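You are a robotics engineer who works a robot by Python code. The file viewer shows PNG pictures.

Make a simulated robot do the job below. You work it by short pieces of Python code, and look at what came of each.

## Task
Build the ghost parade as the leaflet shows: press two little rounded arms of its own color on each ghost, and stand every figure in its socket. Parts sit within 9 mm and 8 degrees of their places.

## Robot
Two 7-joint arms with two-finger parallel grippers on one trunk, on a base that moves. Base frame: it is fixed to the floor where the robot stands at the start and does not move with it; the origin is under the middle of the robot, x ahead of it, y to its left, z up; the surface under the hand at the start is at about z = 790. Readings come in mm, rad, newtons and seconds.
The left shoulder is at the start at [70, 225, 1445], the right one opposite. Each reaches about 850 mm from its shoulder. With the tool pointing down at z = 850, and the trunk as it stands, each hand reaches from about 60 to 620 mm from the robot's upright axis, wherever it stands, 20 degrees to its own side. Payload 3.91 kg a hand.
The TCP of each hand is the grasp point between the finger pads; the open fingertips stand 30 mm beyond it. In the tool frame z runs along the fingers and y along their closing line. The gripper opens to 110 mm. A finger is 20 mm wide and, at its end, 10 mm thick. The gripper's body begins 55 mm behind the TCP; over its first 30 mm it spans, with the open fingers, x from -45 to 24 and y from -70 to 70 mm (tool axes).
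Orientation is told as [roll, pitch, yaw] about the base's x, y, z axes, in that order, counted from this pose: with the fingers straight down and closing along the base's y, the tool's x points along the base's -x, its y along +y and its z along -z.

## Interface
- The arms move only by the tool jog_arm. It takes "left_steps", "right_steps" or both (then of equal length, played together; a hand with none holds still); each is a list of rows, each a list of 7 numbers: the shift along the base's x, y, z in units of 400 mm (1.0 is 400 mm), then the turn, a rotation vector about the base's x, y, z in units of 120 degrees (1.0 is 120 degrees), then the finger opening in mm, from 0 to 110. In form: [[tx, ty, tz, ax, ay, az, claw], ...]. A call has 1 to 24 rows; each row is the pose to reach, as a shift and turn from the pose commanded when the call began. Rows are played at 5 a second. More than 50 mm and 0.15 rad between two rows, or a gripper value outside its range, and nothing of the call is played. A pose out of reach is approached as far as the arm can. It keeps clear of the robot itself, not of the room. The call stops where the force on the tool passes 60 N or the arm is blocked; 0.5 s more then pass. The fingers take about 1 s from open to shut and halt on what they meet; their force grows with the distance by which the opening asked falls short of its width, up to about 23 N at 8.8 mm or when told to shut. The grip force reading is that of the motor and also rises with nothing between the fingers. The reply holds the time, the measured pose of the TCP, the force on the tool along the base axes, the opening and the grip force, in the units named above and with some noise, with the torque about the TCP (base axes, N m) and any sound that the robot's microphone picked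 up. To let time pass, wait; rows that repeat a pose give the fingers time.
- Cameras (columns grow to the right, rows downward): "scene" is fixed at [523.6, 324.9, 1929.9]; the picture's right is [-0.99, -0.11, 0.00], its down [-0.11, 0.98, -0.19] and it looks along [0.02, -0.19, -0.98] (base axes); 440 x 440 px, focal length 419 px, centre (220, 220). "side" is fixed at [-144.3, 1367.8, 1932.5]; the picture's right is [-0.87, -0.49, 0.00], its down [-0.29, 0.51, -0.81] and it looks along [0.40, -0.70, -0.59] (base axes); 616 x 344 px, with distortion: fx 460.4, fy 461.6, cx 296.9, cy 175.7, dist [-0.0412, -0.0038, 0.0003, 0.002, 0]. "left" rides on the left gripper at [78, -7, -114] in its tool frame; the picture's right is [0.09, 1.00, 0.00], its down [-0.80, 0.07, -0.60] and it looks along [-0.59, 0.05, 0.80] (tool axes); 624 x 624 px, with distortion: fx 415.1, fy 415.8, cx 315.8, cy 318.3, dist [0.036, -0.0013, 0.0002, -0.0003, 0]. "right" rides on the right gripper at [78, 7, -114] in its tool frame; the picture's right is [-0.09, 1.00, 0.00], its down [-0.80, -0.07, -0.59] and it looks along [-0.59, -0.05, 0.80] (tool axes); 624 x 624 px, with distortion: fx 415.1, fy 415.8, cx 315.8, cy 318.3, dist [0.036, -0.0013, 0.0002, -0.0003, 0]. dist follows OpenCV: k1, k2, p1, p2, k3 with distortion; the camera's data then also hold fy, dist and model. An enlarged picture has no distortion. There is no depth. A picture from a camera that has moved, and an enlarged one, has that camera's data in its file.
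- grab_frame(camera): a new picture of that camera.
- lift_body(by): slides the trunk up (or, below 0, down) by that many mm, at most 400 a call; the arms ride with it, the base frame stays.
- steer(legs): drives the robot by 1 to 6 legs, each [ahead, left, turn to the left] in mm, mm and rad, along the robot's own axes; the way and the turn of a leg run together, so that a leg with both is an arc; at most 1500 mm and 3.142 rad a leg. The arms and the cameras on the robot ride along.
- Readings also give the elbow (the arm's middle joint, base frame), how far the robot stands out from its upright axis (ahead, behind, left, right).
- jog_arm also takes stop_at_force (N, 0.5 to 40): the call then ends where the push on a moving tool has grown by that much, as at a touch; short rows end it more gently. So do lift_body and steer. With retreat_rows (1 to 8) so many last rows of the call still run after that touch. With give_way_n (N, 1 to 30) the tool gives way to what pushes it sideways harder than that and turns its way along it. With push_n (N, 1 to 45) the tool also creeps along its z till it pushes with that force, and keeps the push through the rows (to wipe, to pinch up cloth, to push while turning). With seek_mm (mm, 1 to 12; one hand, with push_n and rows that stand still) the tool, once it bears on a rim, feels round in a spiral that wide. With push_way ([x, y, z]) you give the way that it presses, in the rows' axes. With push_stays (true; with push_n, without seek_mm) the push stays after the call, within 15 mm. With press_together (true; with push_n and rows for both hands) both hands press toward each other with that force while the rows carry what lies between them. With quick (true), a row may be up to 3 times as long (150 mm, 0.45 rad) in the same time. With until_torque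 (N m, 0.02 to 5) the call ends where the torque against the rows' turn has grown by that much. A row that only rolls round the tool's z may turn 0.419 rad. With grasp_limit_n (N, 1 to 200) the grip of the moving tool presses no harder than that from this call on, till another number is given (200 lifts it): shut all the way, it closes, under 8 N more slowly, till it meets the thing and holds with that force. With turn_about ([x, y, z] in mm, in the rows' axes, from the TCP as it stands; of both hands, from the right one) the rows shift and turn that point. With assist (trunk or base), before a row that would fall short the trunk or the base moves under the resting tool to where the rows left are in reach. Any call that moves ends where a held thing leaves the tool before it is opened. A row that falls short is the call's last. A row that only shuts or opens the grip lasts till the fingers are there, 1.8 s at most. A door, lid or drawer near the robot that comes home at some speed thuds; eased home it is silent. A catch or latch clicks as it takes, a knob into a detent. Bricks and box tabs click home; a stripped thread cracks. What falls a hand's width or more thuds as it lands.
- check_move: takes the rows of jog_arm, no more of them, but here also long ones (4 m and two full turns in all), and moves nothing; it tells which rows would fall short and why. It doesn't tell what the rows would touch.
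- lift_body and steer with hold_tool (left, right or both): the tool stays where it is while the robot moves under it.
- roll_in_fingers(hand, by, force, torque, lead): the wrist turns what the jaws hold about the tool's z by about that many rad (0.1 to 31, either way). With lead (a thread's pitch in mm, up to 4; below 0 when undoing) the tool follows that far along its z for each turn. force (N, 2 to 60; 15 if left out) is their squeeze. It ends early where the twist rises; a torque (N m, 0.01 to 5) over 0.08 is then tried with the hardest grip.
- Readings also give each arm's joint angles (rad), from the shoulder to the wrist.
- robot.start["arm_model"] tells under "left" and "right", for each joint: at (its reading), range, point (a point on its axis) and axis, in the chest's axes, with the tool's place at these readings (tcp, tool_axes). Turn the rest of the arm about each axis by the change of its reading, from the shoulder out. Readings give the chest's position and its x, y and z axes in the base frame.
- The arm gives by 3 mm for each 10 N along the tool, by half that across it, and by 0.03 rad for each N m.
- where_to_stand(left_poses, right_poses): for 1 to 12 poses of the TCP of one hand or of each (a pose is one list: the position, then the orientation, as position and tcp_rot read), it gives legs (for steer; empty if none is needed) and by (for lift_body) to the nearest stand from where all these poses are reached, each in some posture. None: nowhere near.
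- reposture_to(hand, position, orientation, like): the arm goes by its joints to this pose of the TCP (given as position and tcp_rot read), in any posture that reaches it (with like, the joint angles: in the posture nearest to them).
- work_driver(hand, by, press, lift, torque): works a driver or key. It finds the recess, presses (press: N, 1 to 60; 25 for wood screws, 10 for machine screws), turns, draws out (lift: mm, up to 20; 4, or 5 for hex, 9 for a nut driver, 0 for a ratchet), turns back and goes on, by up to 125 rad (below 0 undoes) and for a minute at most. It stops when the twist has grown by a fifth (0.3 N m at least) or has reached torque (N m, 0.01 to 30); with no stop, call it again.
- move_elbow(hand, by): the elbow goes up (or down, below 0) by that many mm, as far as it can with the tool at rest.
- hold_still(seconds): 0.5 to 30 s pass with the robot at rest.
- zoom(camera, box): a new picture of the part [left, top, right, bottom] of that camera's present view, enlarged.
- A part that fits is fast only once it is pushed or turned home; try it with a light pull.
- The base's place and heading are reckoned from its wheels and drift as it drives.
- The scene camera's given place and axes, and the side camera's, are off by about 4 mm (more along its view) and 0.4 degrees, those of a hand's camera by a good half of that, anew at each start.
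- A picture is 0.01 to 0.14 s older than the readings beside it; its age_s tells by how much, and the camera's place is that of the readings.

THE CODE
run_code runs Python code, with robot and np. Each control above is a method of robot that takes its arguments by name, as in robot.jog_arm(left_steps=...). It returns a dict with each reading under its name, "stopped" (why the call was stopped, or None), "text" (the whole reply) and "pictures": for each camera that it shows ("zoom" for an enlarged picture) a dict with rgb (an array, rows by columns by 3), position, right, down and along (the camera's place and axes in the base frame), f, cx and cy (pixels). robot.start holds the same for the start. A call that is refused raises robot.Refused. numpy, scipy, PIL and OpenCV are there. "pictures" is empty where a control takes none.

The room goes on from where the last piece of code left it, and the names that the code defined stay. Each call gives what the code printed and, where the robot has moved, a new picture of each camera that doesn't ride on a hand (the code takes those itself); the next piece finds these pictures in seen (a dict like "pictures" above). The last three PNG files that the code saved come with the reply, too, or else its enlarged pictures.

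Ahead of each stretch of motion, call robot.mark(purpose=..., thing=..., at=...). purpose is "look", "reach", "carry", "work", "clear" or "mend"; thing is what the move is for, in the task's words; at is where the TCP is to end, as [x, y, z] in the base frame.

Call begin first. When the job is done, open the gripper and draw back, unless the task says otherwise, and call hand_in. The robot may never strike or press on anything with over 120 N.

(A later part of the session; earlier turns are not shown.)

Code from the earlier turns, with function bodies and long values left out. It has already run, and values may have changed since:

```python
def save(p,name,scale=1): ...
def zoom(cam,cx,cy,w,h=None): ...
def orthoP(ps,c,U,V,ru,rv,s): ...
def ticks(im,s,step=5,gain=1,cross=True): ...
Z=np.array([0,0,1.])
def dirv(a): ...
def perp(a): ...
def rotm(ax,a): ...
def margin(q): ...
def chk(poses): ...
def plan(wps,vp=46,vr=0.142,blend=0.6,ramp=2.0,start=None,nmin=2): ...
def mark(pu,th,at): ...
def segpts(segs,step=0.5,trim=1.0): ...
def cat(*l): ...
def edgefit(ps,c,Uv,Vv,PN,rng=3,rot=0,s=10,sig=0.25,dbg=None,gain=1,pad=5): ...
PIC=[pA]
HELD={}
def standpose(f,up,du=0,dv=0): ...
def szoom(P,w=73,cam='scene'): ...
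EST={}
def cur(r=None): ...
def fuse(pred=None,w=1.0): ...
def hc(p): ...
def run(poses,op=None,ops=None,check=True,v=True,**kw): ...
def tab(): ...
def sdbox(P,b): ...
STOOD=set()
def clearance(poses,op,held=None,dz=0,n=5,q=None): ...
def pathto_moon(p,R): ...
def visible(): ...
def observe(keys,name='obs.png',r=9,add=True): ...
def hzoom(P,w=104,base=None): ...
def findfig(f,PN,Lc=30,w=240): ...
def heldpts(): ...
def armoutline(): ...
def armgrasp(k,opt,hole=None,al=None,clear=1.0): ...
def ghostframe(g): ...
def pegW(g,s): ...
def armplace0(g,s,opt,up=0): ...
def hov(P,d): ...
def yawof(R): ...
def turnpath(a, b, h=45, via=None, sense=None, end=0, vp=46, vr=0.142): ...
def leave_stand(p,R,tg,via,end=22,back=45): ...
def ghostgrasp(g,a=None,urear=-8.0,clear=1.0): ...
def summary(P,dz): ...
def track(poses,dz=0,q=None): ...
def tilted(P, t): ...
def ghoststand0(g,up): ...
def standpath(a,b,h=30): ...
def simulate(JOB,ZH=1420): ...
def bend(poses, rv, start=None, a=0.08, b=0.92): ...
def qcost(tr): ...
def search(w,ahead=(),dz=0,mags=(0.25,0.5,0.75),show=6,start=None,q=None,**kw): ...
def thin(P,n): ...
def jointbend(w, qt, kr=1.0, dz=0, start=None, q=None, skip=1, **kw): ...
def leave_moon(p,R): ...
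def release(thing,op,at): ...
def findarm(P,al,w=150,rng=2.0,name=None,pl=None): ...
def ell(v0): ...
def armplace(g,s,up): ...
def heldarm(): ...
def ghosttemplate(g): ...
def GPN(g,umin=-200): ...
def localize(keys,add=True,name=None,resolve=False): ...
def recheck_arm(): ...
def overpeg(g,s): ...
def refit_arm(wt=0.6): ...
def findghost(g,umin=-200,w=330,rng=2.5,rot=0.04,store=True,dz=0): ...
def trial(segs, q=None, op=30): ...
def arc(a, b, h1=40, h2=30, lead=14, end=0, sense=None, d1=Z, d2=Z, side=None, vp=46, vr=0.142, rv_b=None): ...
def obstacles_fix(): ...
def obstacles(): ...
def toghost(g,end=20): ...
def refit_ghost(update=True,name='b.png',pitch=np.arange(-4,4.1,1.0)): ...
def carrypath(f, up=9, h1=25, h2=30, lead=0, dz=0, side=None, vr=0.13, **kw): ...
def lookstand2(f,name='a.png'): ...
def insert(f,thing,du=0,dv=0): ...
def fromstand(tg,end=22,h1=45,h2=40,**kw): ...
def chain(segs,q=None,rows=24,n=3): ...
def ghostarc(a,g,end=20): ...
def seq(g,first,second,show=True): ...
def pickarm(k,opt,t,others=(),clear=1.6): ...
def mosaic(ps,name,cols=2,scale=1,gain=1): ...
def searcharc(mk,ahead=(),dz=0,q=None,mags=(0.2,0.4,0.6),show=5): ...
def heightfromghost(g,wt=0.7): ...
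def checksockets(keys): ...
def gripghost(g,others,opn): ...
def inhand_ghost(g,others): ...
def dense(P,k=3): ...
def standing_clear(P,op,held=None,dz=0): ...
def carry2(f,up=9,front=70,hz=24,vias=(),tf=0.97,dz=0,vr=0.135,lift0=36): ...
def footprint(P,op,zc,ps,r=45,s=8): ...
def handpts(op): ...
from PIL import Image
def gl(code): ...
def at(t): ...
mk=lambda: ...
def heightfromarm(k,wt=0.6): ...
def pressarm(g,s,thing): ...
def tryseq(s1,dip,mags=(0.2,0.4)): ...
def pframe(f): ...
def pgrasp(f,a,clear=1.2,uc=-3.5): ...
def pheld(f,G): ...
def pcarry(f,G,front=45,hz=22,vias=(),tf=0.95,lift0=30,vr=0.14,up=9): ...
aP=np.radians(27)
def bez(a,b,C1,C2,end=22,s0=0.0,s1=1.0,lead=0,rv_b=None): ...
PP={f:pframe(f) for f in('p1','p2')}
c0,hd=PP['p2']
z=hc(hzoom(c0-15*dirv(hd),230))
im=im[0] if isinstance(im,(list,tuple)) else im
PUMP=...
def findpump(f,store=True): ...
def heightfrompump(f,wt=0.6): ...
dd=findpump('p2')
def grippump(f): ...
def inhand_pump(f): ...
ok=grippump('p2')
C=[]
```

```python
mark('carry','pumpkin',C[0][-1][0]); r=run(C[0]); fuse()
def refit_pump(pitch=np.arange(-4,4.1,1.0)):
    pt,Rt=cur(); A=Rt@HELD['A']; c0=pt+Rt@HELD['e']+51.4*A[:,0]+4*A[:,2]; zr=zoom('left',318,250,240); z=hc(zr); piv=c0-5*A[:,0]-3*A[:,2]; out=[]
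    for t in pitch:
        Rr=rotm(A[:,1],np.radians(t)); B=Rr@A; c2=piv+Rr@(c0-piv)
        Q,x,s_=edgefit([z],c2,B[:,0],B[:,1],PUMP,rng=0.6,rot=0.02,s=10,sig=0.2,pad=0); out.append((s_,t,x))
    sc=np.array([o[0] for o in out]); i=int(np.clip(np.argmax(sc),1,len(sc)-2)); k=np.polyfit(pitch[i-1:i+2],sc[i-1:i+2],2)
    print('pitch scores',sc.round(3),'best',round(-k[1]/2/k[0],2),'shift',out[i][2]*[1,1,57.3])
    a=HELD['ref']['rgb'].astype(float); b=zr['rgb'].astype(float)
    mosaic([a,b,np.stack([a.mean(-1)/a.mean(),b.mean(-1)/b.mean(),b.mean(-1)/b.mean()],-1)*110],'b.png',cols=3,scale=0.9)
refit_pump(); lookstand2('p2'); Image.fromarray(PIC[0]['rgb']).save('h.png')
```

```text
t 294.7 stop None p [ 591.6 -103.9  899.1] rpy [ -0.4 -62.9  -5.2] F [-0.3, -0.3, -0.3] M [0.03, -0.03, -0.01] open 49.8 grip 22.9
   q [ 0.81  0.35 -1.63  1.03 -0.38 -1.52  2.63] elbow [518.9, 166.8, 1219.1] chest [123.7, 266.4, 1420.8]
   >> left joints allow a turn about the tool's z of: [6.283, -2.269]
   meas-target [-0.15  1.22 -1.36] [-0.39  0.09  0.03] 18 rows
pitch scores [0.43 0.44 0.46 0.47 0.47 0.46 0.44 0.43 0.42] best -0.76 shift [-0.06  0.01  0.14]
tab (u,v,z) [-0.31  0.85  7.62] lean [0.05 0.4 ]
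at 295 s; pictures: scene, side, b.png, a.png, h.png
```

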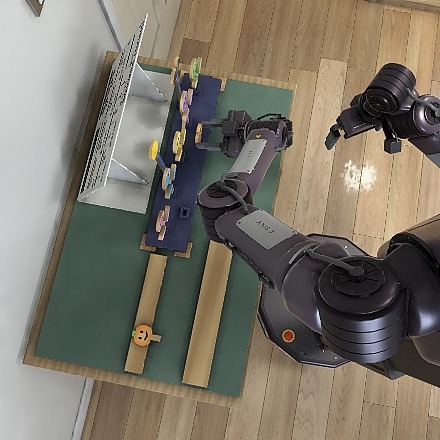

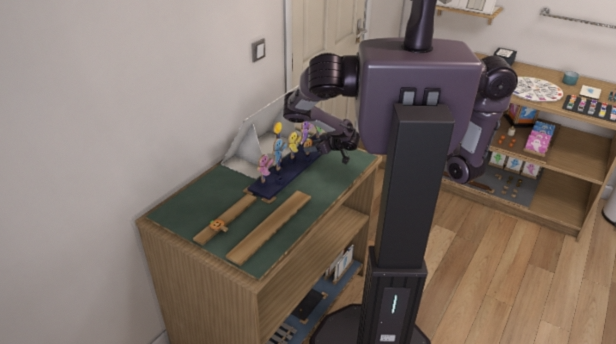

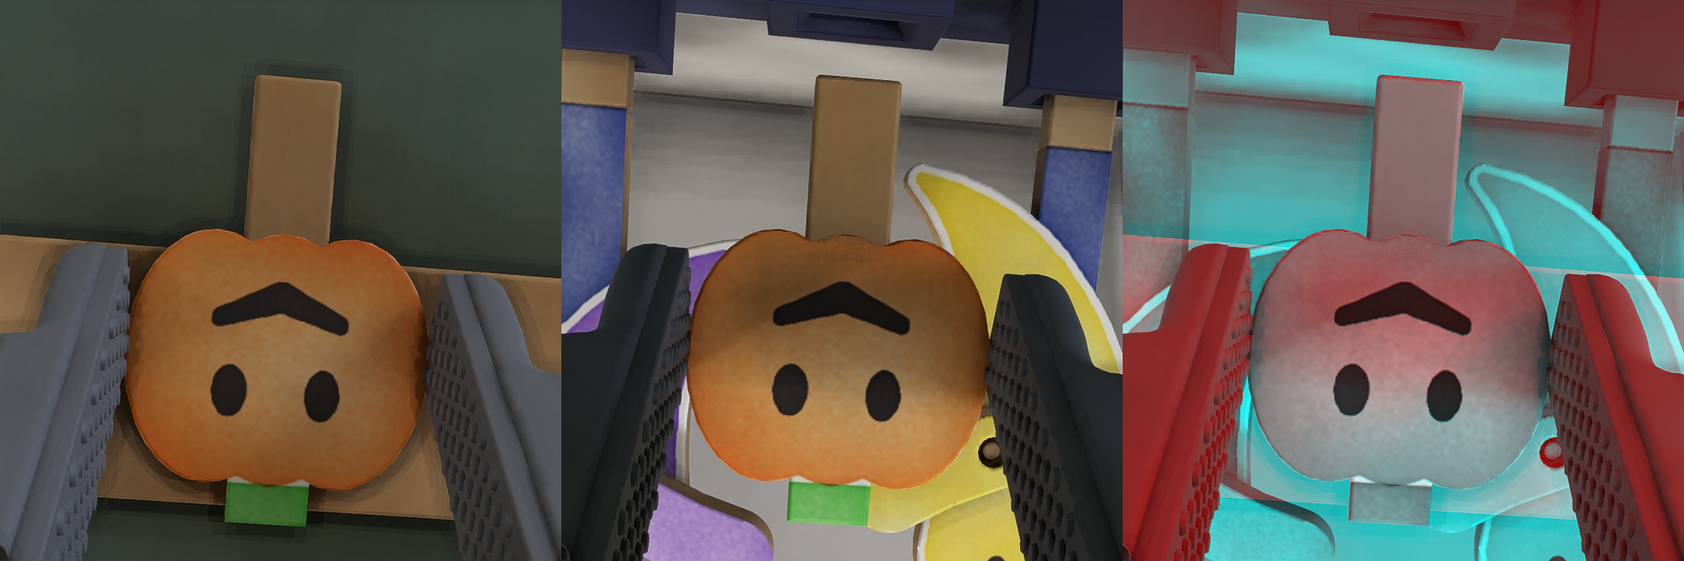

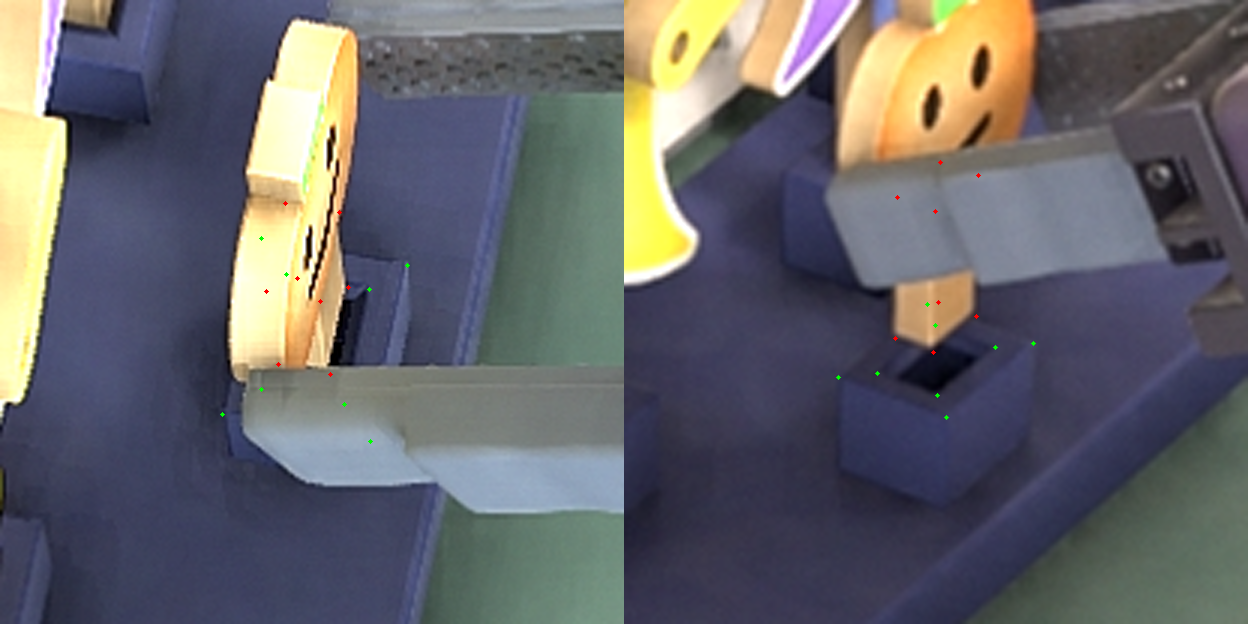

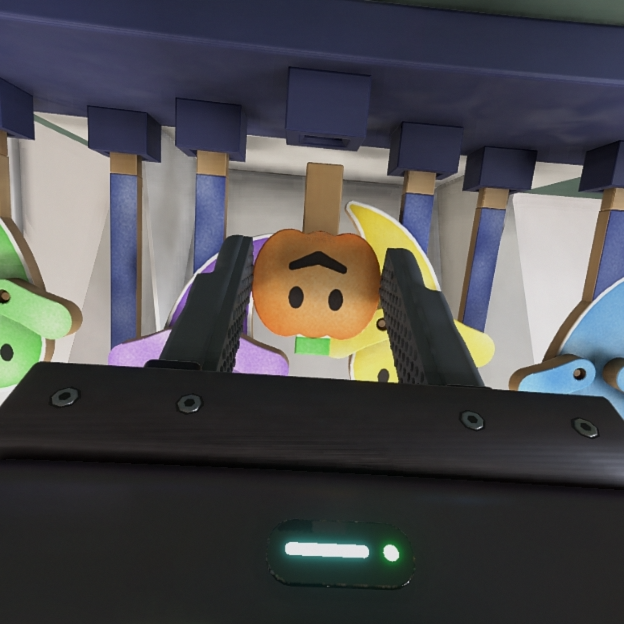

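```python
o=insert('p2','pumpkin',du=-0.2,dv=0.5); print(o); Image.fromarray(PIC[0]['rgb']).save('h.png')
```

```text
tab (u,v,z) [-0.31  0.85  7.62] lean [0.05 0.4 ]
t 297.5 stop stopped in row 12 (left hand): the force on the tool changed by as much as was asked; the commanded pose now lies on the row's line, as far along as the tool got p [ 591.5 -105.6  870.2] rpy [  1.  -63.5  -6.4] F [0.0, -1.3, 0.2] M [-0.04, -0.08, -0.04] open 49.8 grip 22.6
   q [ 0.79  0.26 -1.69  0.86 -0.32 -1.45  2.62] elbow [496.4, 153.0, 1211.1] chest [123.7, 266.4, 1420.7]
   >> left joints allow a turn about the tool's z of: [6.283, -2.094]
   >> stopped in row 12 (left hand): the force on the tool changed by as much as was asked; the commanded pose now lies on the row's line, as far along as the tool got
   meas-target [ 0.27 -0.85  5.95] [ 0.18 -0.48 -0.02] 12 rows
tab (u,v,z) [  0.56  -0.13 -21.31] lean [-0.46 -0.22]
[  0.56  -0.13 -21.31]
at 298 s; pictures: scene, side, h.png
```

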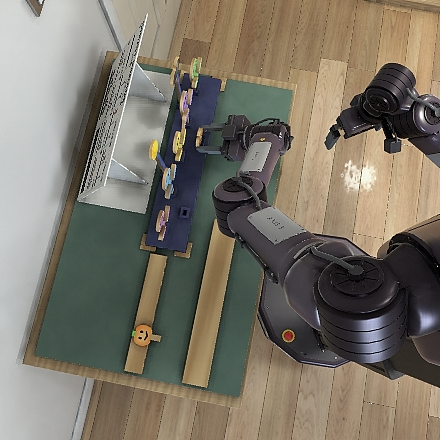

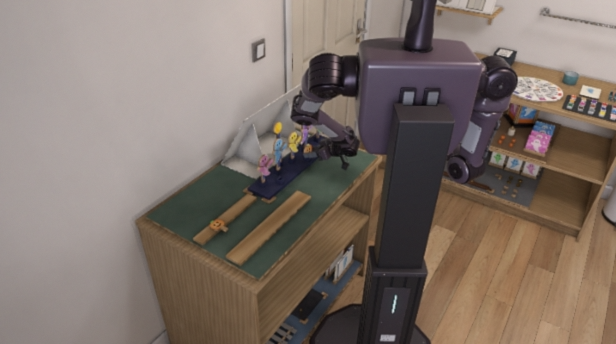

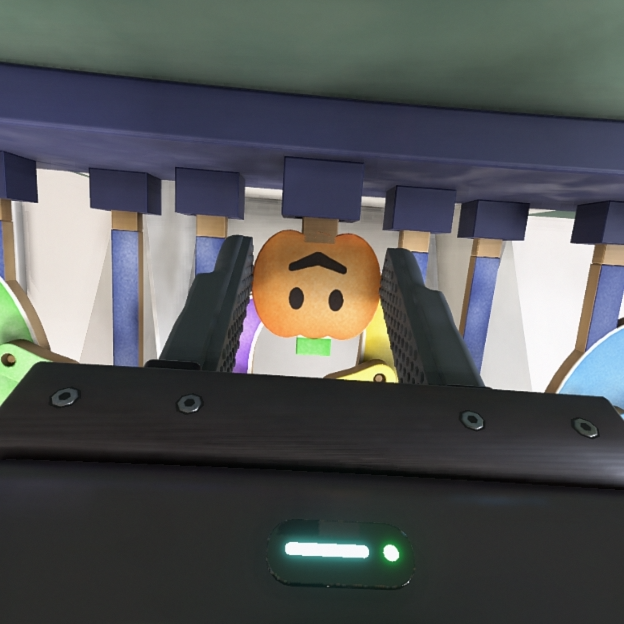

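```python
STOOD.add('p2'); HELD_p2=dict(HELD); HELD.clear()
G1=pgrasp('p1',aP,clear=1.3); C=[]
for C1,C2 in (([520,-60,930],[560,420,930]),([530,-20,930],[600,400,930]),([540,0,920],[570,380,920])):
    PC=bez(cur(),G1,C1,C2,lead=28); standing_clear(PC[2:],62); tr=track(PC+[G1]); print(len(PC),max(t[1] for t in tr).round(1),np.round([margin(t[0]) for t in tr],2),tr[-1][0]); clearance(PC+[G1],62,n=8)
    HELD.update(pheld('p1',G1)); PD=pcarry('p1',G1,vias=[[570,290,860]],front=50); S1=standpose('p1',-26); standing_clear(PD,51,heldpts()); HELD.clear()
    chk(thin(PC+[G1],12)+thin(PD,11)+[S1]); C.append(PC)
```

```text
standing: [('p2', (34.1, 0.0)), ('p2_stem', (35.1, 0.0)), ('ye_arms', (71.5, 0.0)), ('pk_arms', (74.0, 8.7)), ('pu_arms', (77.5, 0.0))]
17 0.0 [0.38 0.38 0.39 0.41 0.44 0.47 0.46 0.41 0.34 0.29 0.2  0.19 0.25 0.28 0.48 0.18 0.19 0.24] [ 0.41  0.98 -1.43  0.28 -1.19  0.73  1.77]
clear: [('fing', 'rail2', 1.5, 17), ('fing', 'p1', 5.0, 17), ('fing', 'table', 13.5, 17), ('fing', 'p2', 17.2, 0), ('fing', 'p1_stem', 24.0, 17), ('fing', 'p2_stem', 28.7, 0), ('hand', 'table', 30.7, 0), ('fing', 's_p2', 32.9, 0)] | my ik err 0.0 q [ 0.41  0.98 -1.43  0.28 -1.19  0.73  1.77] rows 18
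standing: [('bl_arms', (26.0, 15.0)), ('pk_arms', (26.0, 15.0)), ('bl', (36.0, 15.0)), ('pk', (36.0, 15.0)), ('pk_stem', (39.0, 15.0))]
every row is in reach
standing: [('p2', (29.8, 0.0)), ('p2_stem', (30.8, 0.0)), ('pk_arms', (59.6, 8.0)), ('pk', (62.5, 6.7)), ('ye_arms', (67.4, 0.0))]
16 0.0 [0.38 0.38 0.38 0.4  0.42 0.45 0.41 0.34 0.29 0.25 0.23 0.28 0.42 0.49 0.17 0.18 0.22] [ 0.42  0.96 -1.44  0.25 -1.2   0.74  1.75]
clear: [('fing', 'rail2', 1.5, 16), ('fing', 'p1', 5.0, 16), ('fing', 'table', 13.5, 16), ('fing', 'p2', 17.2, 0), ('fing', 'p1_stem', 24.0, 16), ('fing', 'p2_stem', 26.0, 1), ('hand', 'table', 30.7, 0), ('fing', 's_p2', 32.9, 0)] | my ik err 0.0 q [ 0.42  0.96 -1.44  0.25 -1.2   0.74  1.75] rows 17
standing: [('bl_arms', (26.0, 15.0)), ('pk_arms', (26.0, 15.0)), ('bl', (36.0, 15.0)), ('pk', (36.0, 15.0)), ('pk_stem', (39.0, 15.0))]
every row is in reach
standing: [('p2', (28.0, 0.0)), ('p2_stem', (29.0, 0.0)), ('pk_arms', (62.8, 8.0)), ('ye_arms', (66.5, 0.0)), ('pk', (68.9, 6.7))]
16 0.0 [0.38 0.38 0.37 0.38 0.4  0.42 0.38 0.31 0.27 0.26 0.27 0.33 0.48 0.49 0.19 0.19 0.24] [ 0.41  0.98 -1.43  0.27 -1.19  0.73  1.76]
clear: [('fing', 'rail2', 1.5, 16), ('fing', 'p1', 5.0, 16), ('fing', 'table', 13.5, 16), ('fing', 'p2', 17.2, 0), ('fing', 'p1_stem', 24.0, 16), ('fing', 'p2_stem', 24.7, 1), ('hand', 'table', 30.7, 0), ('fing', 's_p2', 32.9, 0)] | my ik err 0.0 q [ 0.41  0.98 -1.43  0.27 -1.19  0.73  1.76] rows 17
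standing: [('bl_arms', (26.0, 15.0)), ('pk_arms', (26.0, 15.0)), ('bl', (36.0, 15.0)), ('pk', (36.0, 15.0)), ('pk_stem', (39.0, 15.0))]
every row is in reach
at 298 s; pictures: scene, side
```

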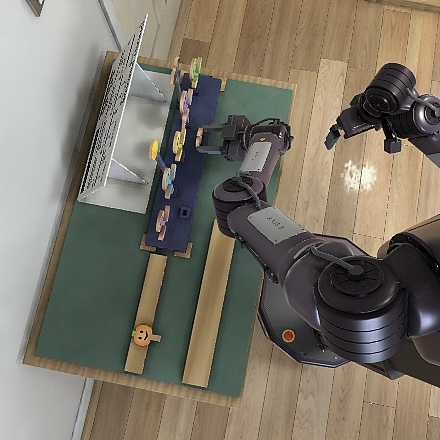

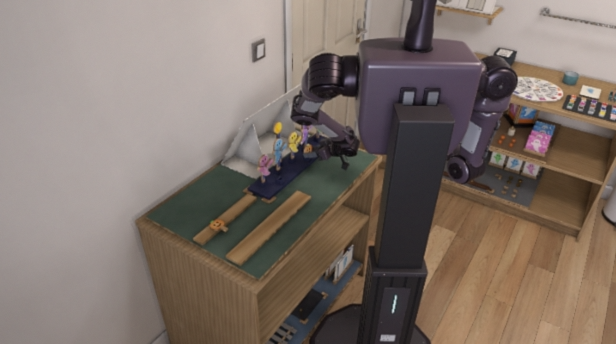

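```python
p,R=cur(); release('pumpkin',63,p-30*R[:,2])
PC=bez(cur(),G1,[520,-60,930],[560,420,930],lead=30); mark('reach','pumpkin',G1[0]); r=run(PC,op=63); fuse()
print(visible()); Image.fromarray(PIC[0]['rgb']).save('h.png')
```

```text
released 63.9 [-0.3, 0.8, -1.1] 298.7
t 303.2 stop None p [730.3 420.9 865.9] rpy [-0.2 27.2 -5.8] F [0.3, 0.3, 0.3] M [0.01, 0.02, 0.04] open 63.9 grip 0.0
   q [ 0.43  0.99 -1.31  0.22 -1.32  0.63  1.63] elbow [601.9, 347.5, 1260.0] chest [125.6, 269.5, 1420.5]
   >> left joints allow a turn about the tool's z of: [5.585, -1.396]
   meas-target [ 0.77  1.27 -0.92] [-0.18  0.28 -0.12] 17 rows
[('p1L', [331.0, 269.0]), ('p1R', [295.0, 266.0]), ('p2L', [49.0, 251.0])]
at 303 s; pictures: scene, side, h.png
```

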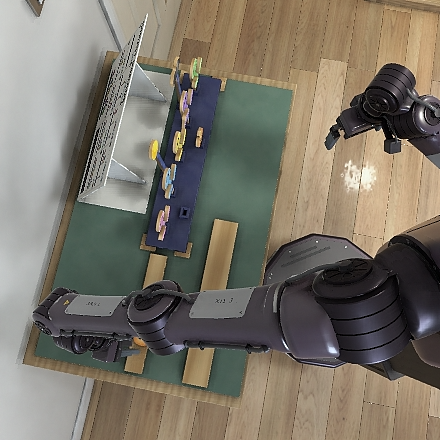

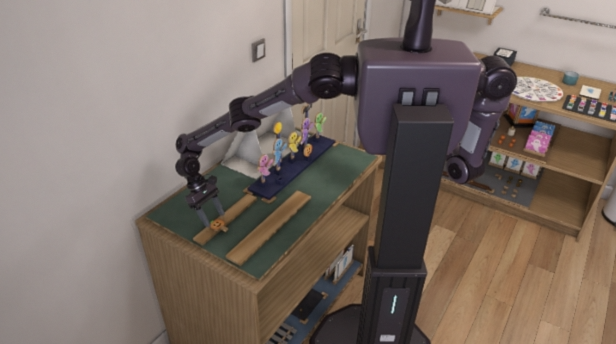

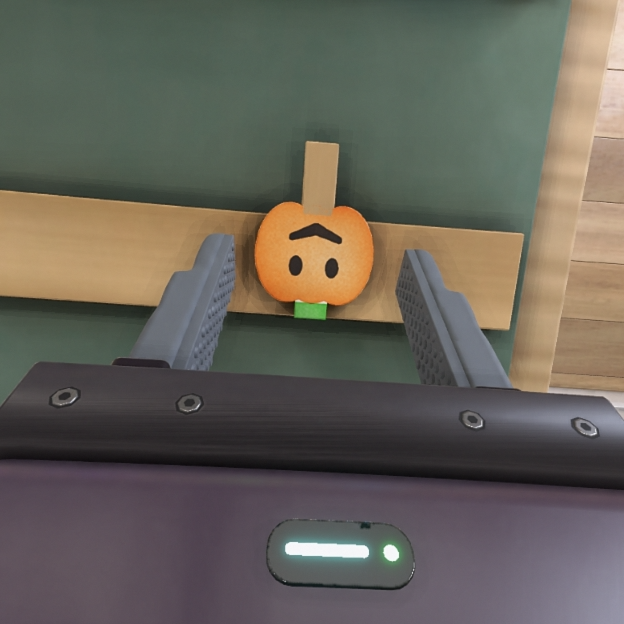

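```python
findpump('p1'); heightfrompump('p1'); findpump('p1'); heightfrompump('p1'); findpump('p1')
ok=grippump('p1'); print(ok)
if ok:
    inhand_pump('p1'); C=[]
    for vias in ([[570,290,860]],[[560,300,860]],[[580,320,860],[550,200,862]]):
        PD=pcarry('p1',cur(),vias=vias,front=50); standing_clear(PD[:-3],51,heldpts()); tr=track(PD); print(len(PD),max(t[1] for t in tr).round(1),np.round([margin(t[0]) for t in tr],2)); clearance(PD+[standpose('p1',-20)],51,n=8); chk(PD+[standpose('p1',-26)]); C.append(PD)
```

```text
pumpkin p1 off [-0.29  0.08] turn 0.07 score 0.535
height from pumpkin 0.07 [0.49 0.52 0.54 0.52 0.49]
pumpkin p1 off [0.01 0.03] turn 0.04 score 0.535
height from pumpkin 0.04 [0.49 0.52 0.54 0.52 0.49]
pumpkin p1 off [-0.01 -0.01] turn -0.01 score 0.536
from [11.    0.19 18.74]
clear: [('fing', 'rail2', 1.5, 4), ('fing', 'p1', 4.9, 3), ('fing', 'table', 13.5, 4), ('fing', 'p1_stem', 23.9, 2)] | my ik err 0.0 q [ 0.38  1.03 -1.35  0.39 -1.17  0.67  1.8 ] rows 5
t 304.9 stop None p [719.7 420.8 847.5] rpy [ 0.5 27.  -4.9] F [0.0, 0.0, -0.2] M [0.02, 0.0, 0.01] open 63.9 grip 0.0
   q [ 0.36  1.03 -1.26  0.36 -1.22  0.61  1.76] elbow [603.3, 364.2, 1263.1] chest [125.6, 269.5, 1420.4]
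   >> left joints allow a turn about the tool's z of: [5.76, -1.222]
   meas-target [1.38 0.61 0.81] [ 0.47 -0.02  0.37] 5 rows
t 306.3 stop None p [720.9 418.2 849.7] rpy [ 0.2 27.1 -5. ] F [-0.4, -0.3, 0.7] M [0.01, -0.01, 0.0] open 49.4 grip 22.6
   q [ 0.36  1.03 -1.26  0.36 -1.22  0.61  1.76] elbow [603.3, 364.2, 1263.1] chest [125.6, 269.3, 1420.4]
   >> left joints allow a turn about the tool's z of: [5.76, -1.222]
   meas-target [ 1.42 -2.28  1.43] [0.08 0.06 0.27] 1 rows
True
height from pumpkin -0.22 [0.45 0.47 0.48 0.46 0.43]
pumpkin p1 off [-3.07  0.3 ] turn 5.52 score 0.49
tab end in tool [37.09 -4.36 51.76] h [-0.89  0.09 -0.45]
standing: [('pk_arms', (58.8, 9.3)), ('bl_arms', (67.5, 12.0)), ('pk', (69.4, 9.7)), ('pk_stem', (72.0, 10.3)), ('bl', (80.9, 12.0))]
16 0.0 [0.26 0.24 0.27 0.54 0.45 0.28 0.23 0.22 0.29 0.43 0.45 0.53 0.39 0.28 0.31 0.33]
clear: [('fing', 'rail2', 6.0, 0), ('fing', 's_p1', 15.4, 16), ('fing', 'table', 18.0, 0), ('hand', 'rail1', 22.7, 16), ('hand', 'table', 23.9, 16), ('fing', 'pk_arms', 28.1, 15), ('fing', 'base', 31.3, 16), ('fing', 'bl_arms', 36.9, 15)] | my ik err 0.0 q [ 0.72  0.76 -1.99  1.5   0.29 -1.63  2.3 ] rows 17
every row is in reach
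standing: [('pk_arms', (64.7, 9.3)), ('bl_arms', (69.2, 12.0)), ('pk', (74.8, 9.7)), ('pk_stem', (76.4, 10.3)), ('bl', (82.6, 12.0))]
16 0.0 [0.26 0.24 0.27 0.55 0.43 0.27 0.22 0.22 0.29 0.42 0.45 0.52 0.38 0.28 0.31 0.33]
clear: [('fing', 'rail2', 6.0, 0), ('fing', 's_p1', 15.4, 16), ('fing', 'table', 18.0, 0), ('hand', 'rail1', 22.7, 16), ('hand', 'table', 23.9, 16), ('fing', 'pk_arms', 28.1, 15), ('fing', 'base', 31.3, 16), ('fing', 'bl_arms', 36.9, 15)] | my ik err 0.0 q [ 0.72  0.76 -1.99  1.5   0.31 -1.63  2.29] rows 17
every row is in reach
standing: [('pk_arms', (73.6, 8.3)), ('bl_arms', (75.8, 12.0)), ('pk', (85.2, 12.0)), ('pk_stem', (86.5, 12.0)), ('bl', (88.5, 12.0))]
16 0.0 [0.26 0.24 0.27 0.54 0.43 0.26 0.21 0.22 0.29 0.4  0.43 0.49 0.36 0.29 0.31 0.33]
clear: [('fing', 'rail2', 6.0, 0), ('fing', 's_p1', 15.4, 16), ('fing', 'table', 18.0, 0), ('hand', 'rail1', 22.7, 16), ('hand', 'table', 23.9, 16), ('fing', 'pk_arms', 28.1, 15), ('fing', 'base', 31.3, 16), ('fing', 'bl_arms', 36.9, 15)] | my ik err 0.0 q [ 0.71  0.77 -1.94  1.51  0.08 -1.63  2.47] rows 17
every row is in reach
at 306 s; pictures: scene, side, b.png
```

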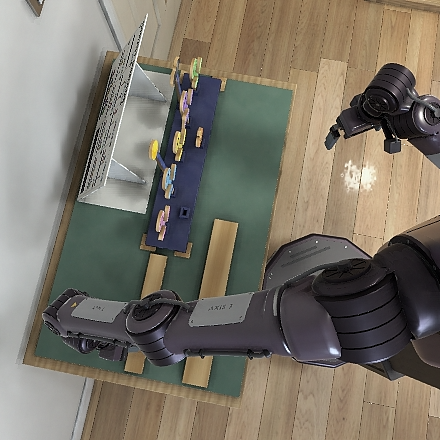

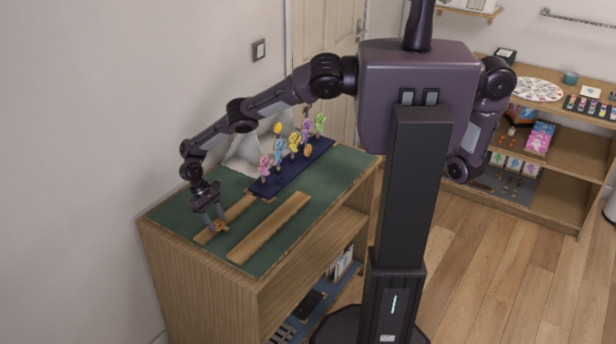

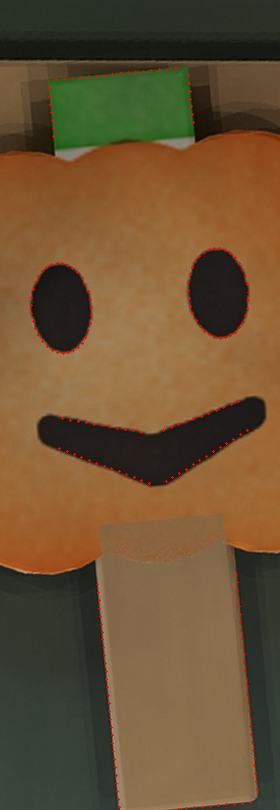

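```python
findpump('p1'); c0,hd=PP['p1']; pt,Rt=cur(); h=dirv(hd)
for s in(-1,1):
    cn=pt+Rt@np.array([-10,s*25,30]); print('corner',s,((cn-c0)@np.c_[h,np.cross(Z,h),Z]).round(1))
z1=zoom('left',318,250,240); z2=szoom(c0,50,'side')
mosaic([HELD_p2['ref']['rgb'],z1['rgb'],z2['rgb']],'a.png')
```

```text
pumpkin p1 off [ 0. -0.] turn -0.0 score 0.504
corner -1 [ -1.7 -25.3  -6.1]
corner 1 [ 2.9 24.5 -5.9]
at 306 s; pictures: a.png
```

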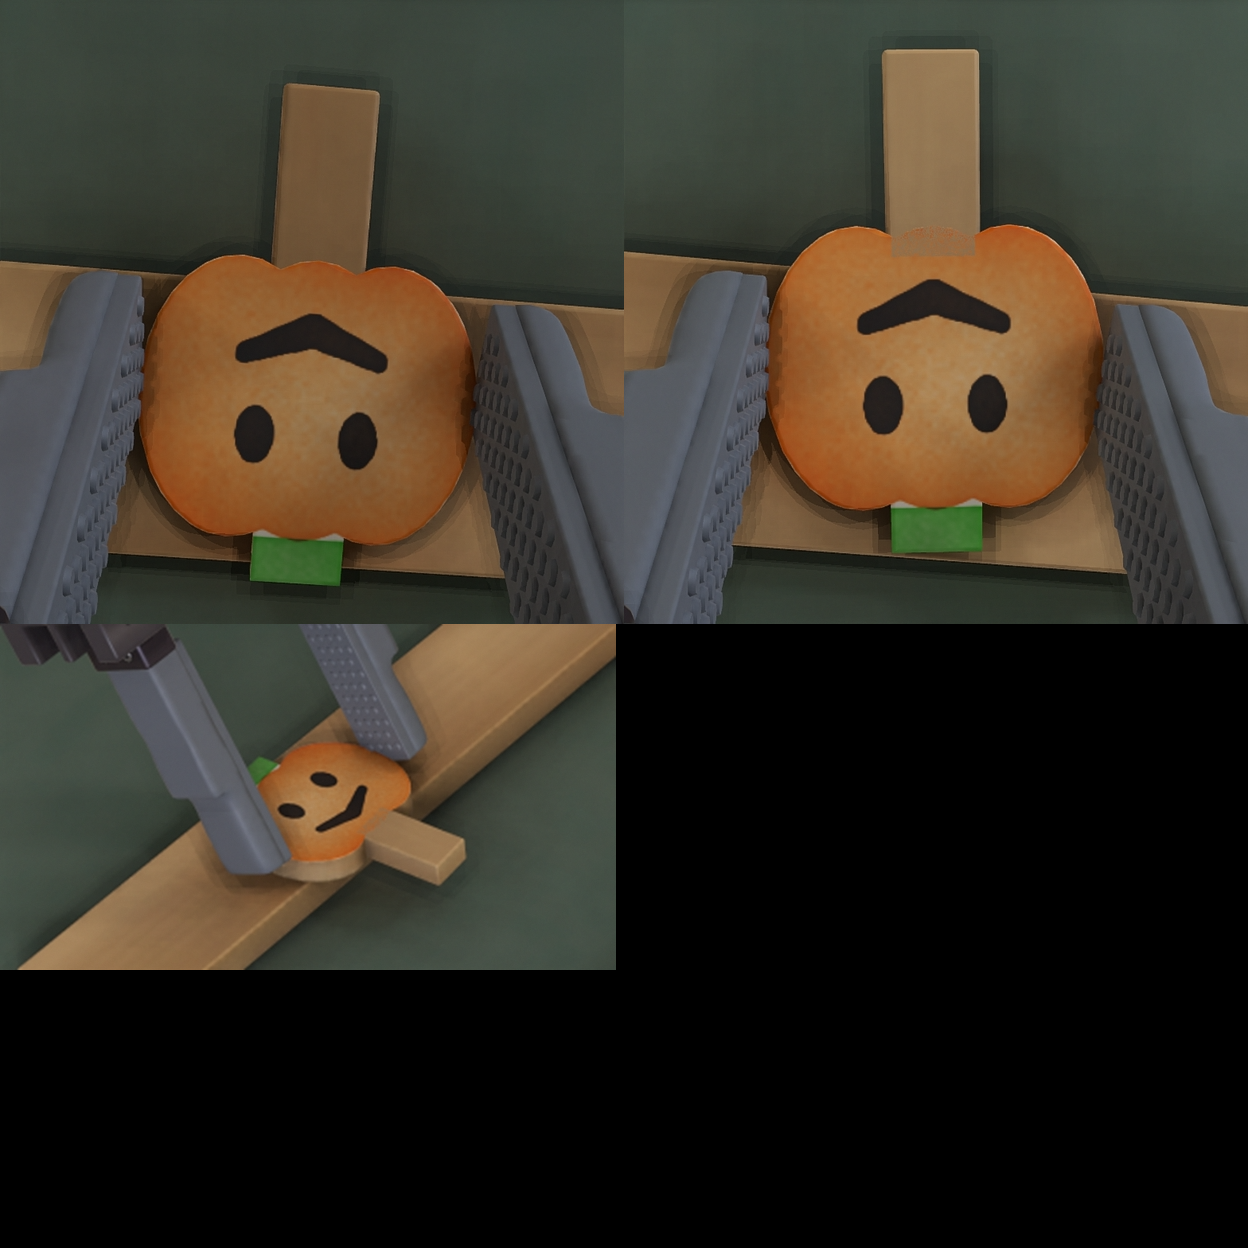

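```python
HELD.clear(); G_=pgrasp('p1',aP,clear=1.4,uc=-5.0); mark('mend','pumpkin',G_[0])
r=run([cur()],op=58,check=False); fuse(); findpump('p1'); heightfrompump('p1'); findpump('p1')
G_=pgrasp('p1',aP,clear=1.4,uc=-5.0); print(cur()[0]-G_[0]); clearance([G_],58,n=3)
r=run(plan([G_],vp=4,vr=0.04,ramp=1.2),op=58,stop_at_force=6)
if not r['stopped']:
    r=run([cur()],op=0,check=False); fuse(); inhand_pump('p1')
    c0,hd=PP['p1']; pt,Rt=cur(); h=dirv(hd)
    for s in(-1,1):
        cn=pt+Rt@np.array([-10,s*25,30]); print('corner',s,((cn-c0)@np.c_[h,np.cross(Z,h),Z]).round(1))
    mosaic([HELD_p2['ref']['rgb'],HELD['ref']['rgb']],'a.png')
```

```text
t 307.4 stop None p [721.  420.9 847.9] rpy [ 0.2 27.2 -5. ] F [0.6, -0.1, -0.4] M [-0.02, -0.01, -0.01] open 58.3 grip 0.1
   q [ 0.38  1.02 -1.3   0.35 -1.22  0.64  1.76] elbow [603.3, 365.2, 1263.8] chest [125.5, 269.4, 1420.4]
   >> left joints allow a turn about the tool's z of: [5.76, -1.222]
   meas-target [2.11 1.44 0.11] [0.06 0.1  0.19] 1 rows
pumpkin p1 off [1.56 1.86] turn -0.08 score 0.505
height from pumpkin 0.15 [0.46 0.49 0.51 0.5  0.47]
pumpkin p1 off [ 0.01 -0.  ] turn -0.0 score 0.507
[ 6.15 -1.38  0.79]
clear: [('fing', 'p1', 1.0, 0), ('fing', 'rail2', 1.6, 0), ('fing', 'table', 13.6, 0)] | my ik err 0.0 q [ 0.34  1.02 -1.27  0.34 -1.2   0.67  1.82] rows 1
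t 309.3 stop None p [711.8 420.  847.8] rpy [ 0.  27.  -0.4] F [0.6, 0.3, 0.3] M [0.0, 0.02, -0.05] open 58.3 grip 0.1
   q [ 0.23  1.1  -1.1   0.52 -1.18  0.57  1.88] elbow [605.3, 390.8, 1280.8] chest [125.5, 269.6, 1421.0]
   >> left joints allow a turn about the tool's z of: [5.76, -1.396]
   meas-target [-4.35 -2.22  0.88] [ 0.    0.01 -0.3 ] 4 rows
t 310.3 stop None p [711.5 420.1 848. ] rpy [ 0.1 26.8 -0.3] F [0.5, 0.6, 2.4] M [0.0, 0.02, -0.02] open 49.5 grip 22.7
   q [ 0.22  1.11 -1.09  0.52 -1.18  0.56  1.88] elbow [605.5, 391.2, 1276.9] chest [125.1, 269.6, 1421.0]
   >> left joints allow a turn about the tool's z of: [5.76, -1.396]
   meas-target [-3.03 -1.8   0.83] [ 0.12 -0.16 -0.15] 1 rows
height from pumpkin -0.17 [0.47 0.5  0.51 0.49 0.45]
pumpkin p1 off [-1.9  -2.81] turn -0.01 score 0.509
tab end in tool [29.68 -0.42 48.35] h [-0.89  0.   -0.45]
corner -1 [ -7.8 -24.8  -5.6]
corner 1 [-7.6 25.2 -5.5]
at 310 s; pictures: scene, side, b.png, a.png
```

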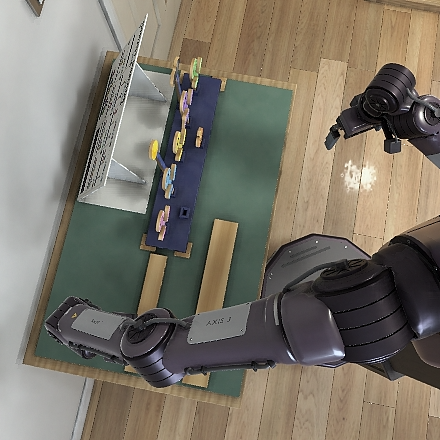

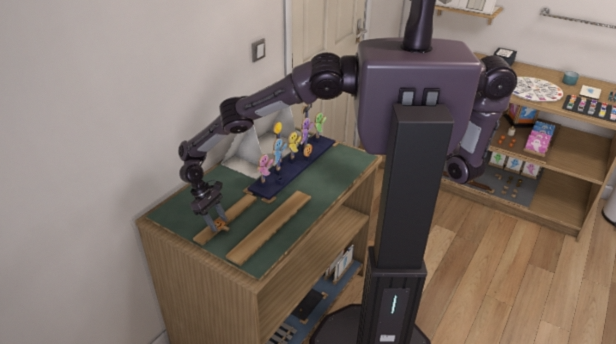

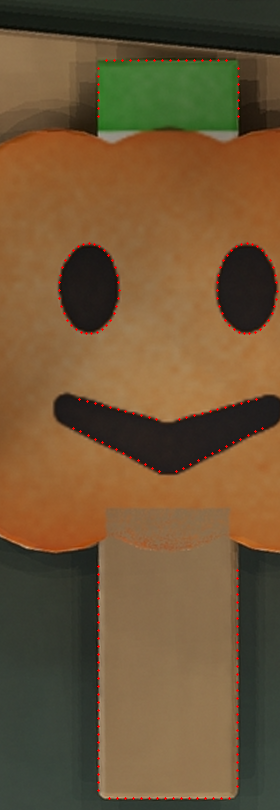

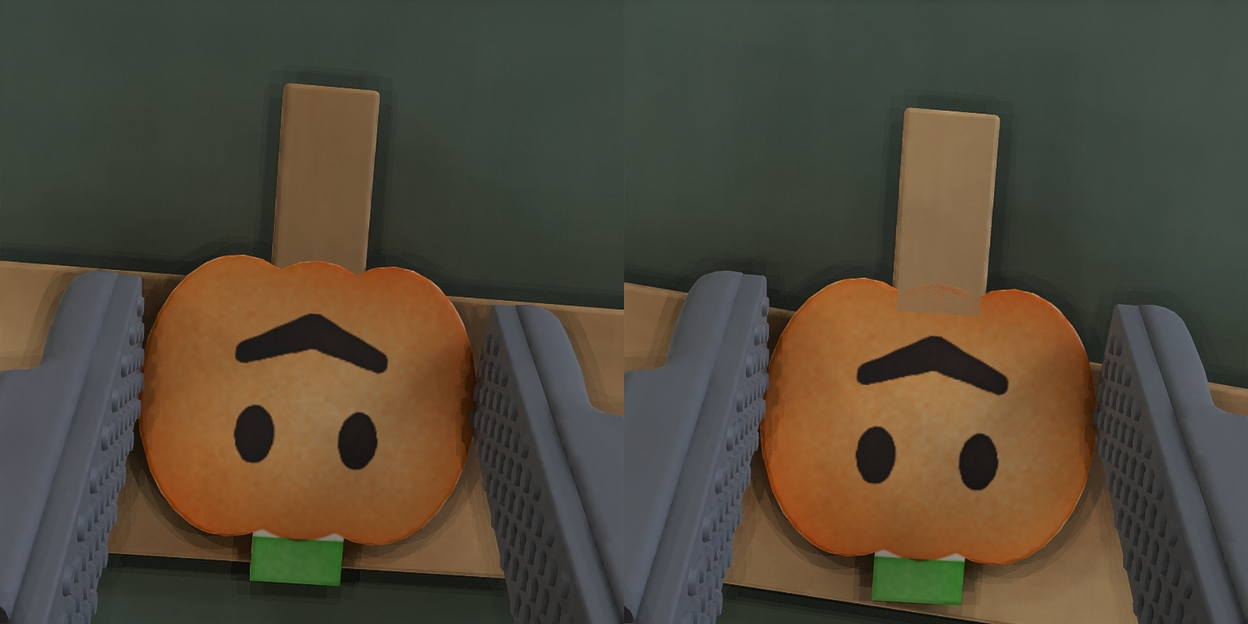

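```python
PD=pcarry('p1',cur(),vias=[[570,290,860]],front=50); m_=standing_clear(PD,51,heldpts()); clearance(PD+[standpose('p1',-21)],51,n=8); chk(PD+[standpose('p1',-26)])
assert m_>20
mark('carry','pumpkin',PD[-1][0]); r=run(PD); fuse(); refit_pump(); lookstand2('p1'); Image.fromarray(PIC[0]['rgb']).save('h.png')
```

```text
standing: [('bl_arms', (26.0, 15.0)), ('pk_arms', (26.0, 15.0)), ('bl', (36.0, 15.0)), ('pk', (36.0, 15.0)), ('pk_stem', (40.2, 15.0))]
clear: [('fing', 'rail2', 6.6, 0), ('fing', 's_p1', 11.7, 16), ('hand', 'table', 16.1, 16), ('fing', 'table', 18.6, 0), ('hand', 'rail1', 18.9, 16), ('fing', 'base', 25.0, 16), ('fing', 'pk_arms', 30.9, 15), ('fing', 'bl', 38.4, 15)] | my ik err 0.0 q [ 0.67  0.67 -2.1   1.37  0.96 -1.58  1.86] rows 17
every row is in reach
t 315.1 stop None p [610.6  98.1 896.7] rpy [  0.3 -63.   -6.1] F [0.6, 0.1, -1.0] M [0.02, 0.03, -0.01] open 49.5 grip 23.2
   q [ 0.82  0.74 -2.24  1.54  0.84 -1.66  2.01] elbow [598.9, 251.8, 1252.3] chest [123.6, 268.3, 1422.9]
   >> left joints allow a turn about the tool's z of: [2.793, -1.396]
   meas-target [ 0.29  1.4  -0.11] [-0.06  0.2  -0.26] 16 rows
pitch scores [0.44 0.44 0.46 0.47 0.47 0.47 0.45 0.44 0.43] best -0.24 shift [-0.15 -0.01  0.17]
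tab (u,v,z) [-0.01  1.22  8.79] lean [0.19 0.08]
at 315 s; pictures: scene, side, b.png, a.png, h.png
```

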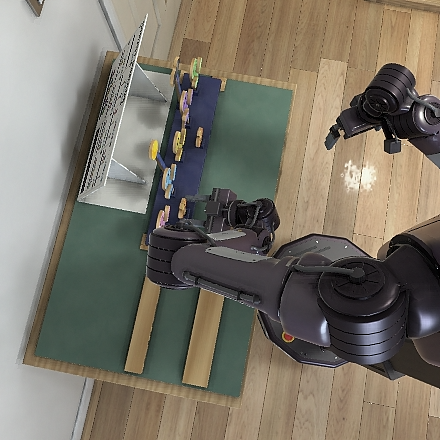

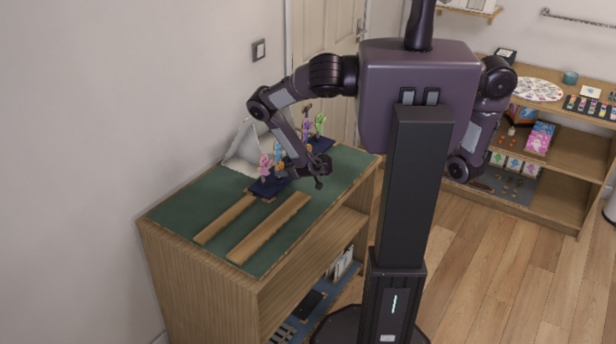

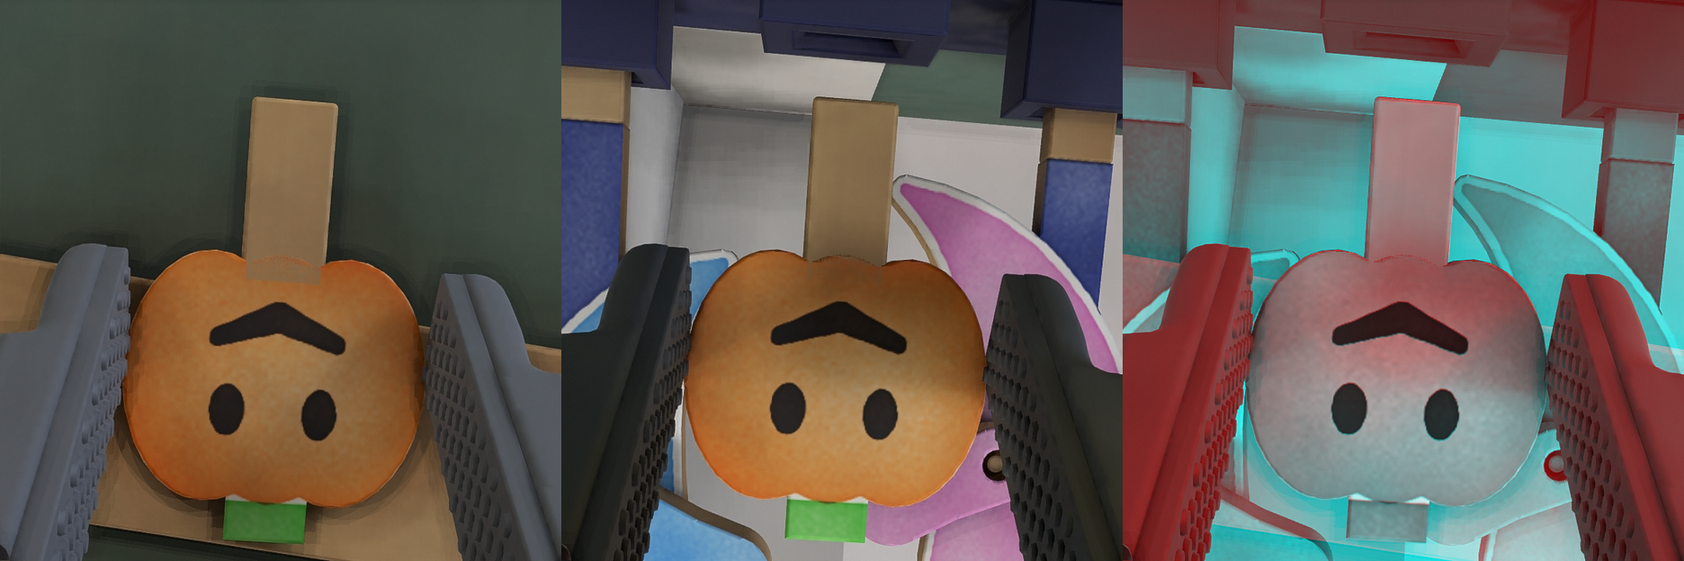

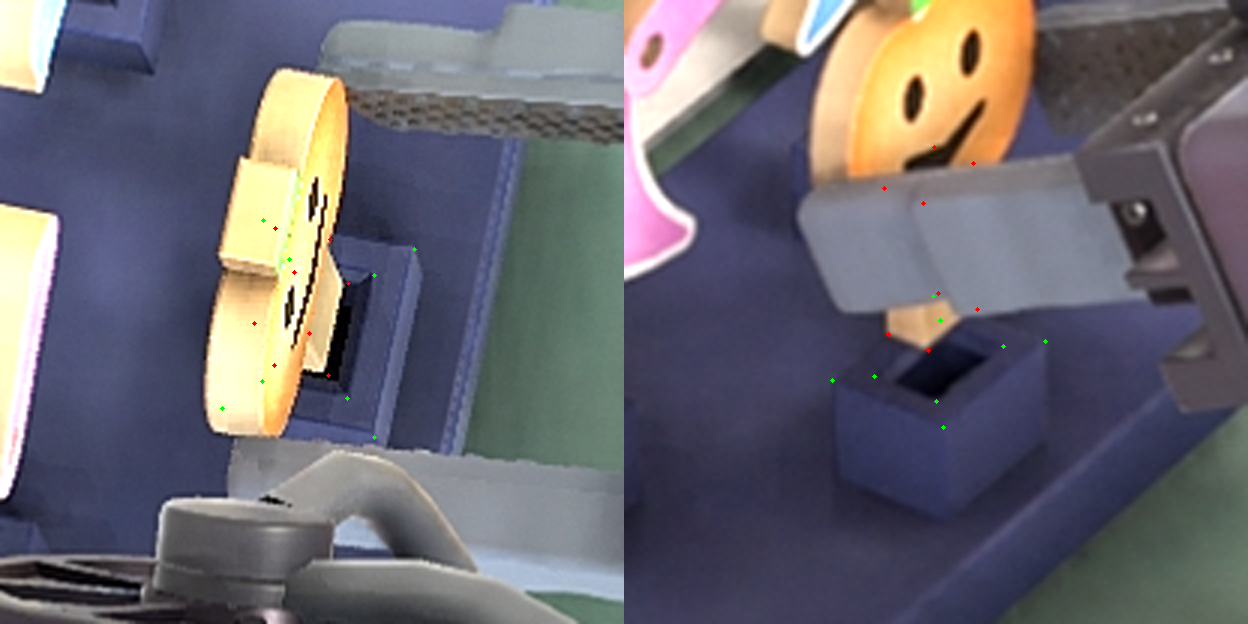

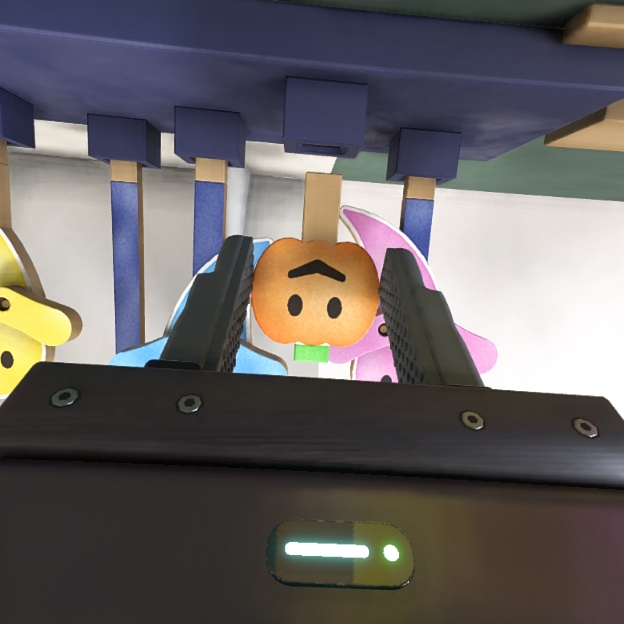

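```python
o=insert('p1','pumpkin',du=-0.2,dv=0.7); print(o); Image.fromarray(PIC[0]['rgb']).save('h.png')
```

```text
tab (u,v,z) [-0.01  1.22  8.79] lean [0.19 0.08]
t 317.8 stop stopped in row 11 (left hand): the force on the tool changed by as much as was asked; the commanded pose now lies on the row's line, as far along as the tool got p [610.7  98.  866.8] rpy [  0.5 -63.4  -5.8] F [0.3, 0.0, 0.8] M [-0.03, -0.01, -0.02] open 49.5 grip 22.6
   q [ 0.7   0.69 -2.13  1.41  0.82 -1.61  2.01] elbow [577.7, 261.5, 1230.4] chest [123.2, 267.9, 1422.9]
   >> left joints allow a turn about the tool's z of: [6.283, -1.571]
   >> stopped in row 11 (left hand): the force on the tool changed by as much as was asked; the commanded pose now lies on the row's line, as far along as the tool got
   meas-target [ 0.44 -0.19  6.32] [-0.04 -0.21  0.13] 12 rows
tab (u,v,z) [  0.44   0.61 -21.07] lean [-0.22  0.02]
[  0.44   0.61 -21.07]
at 318 s; pictures: scene, side, h.png
```

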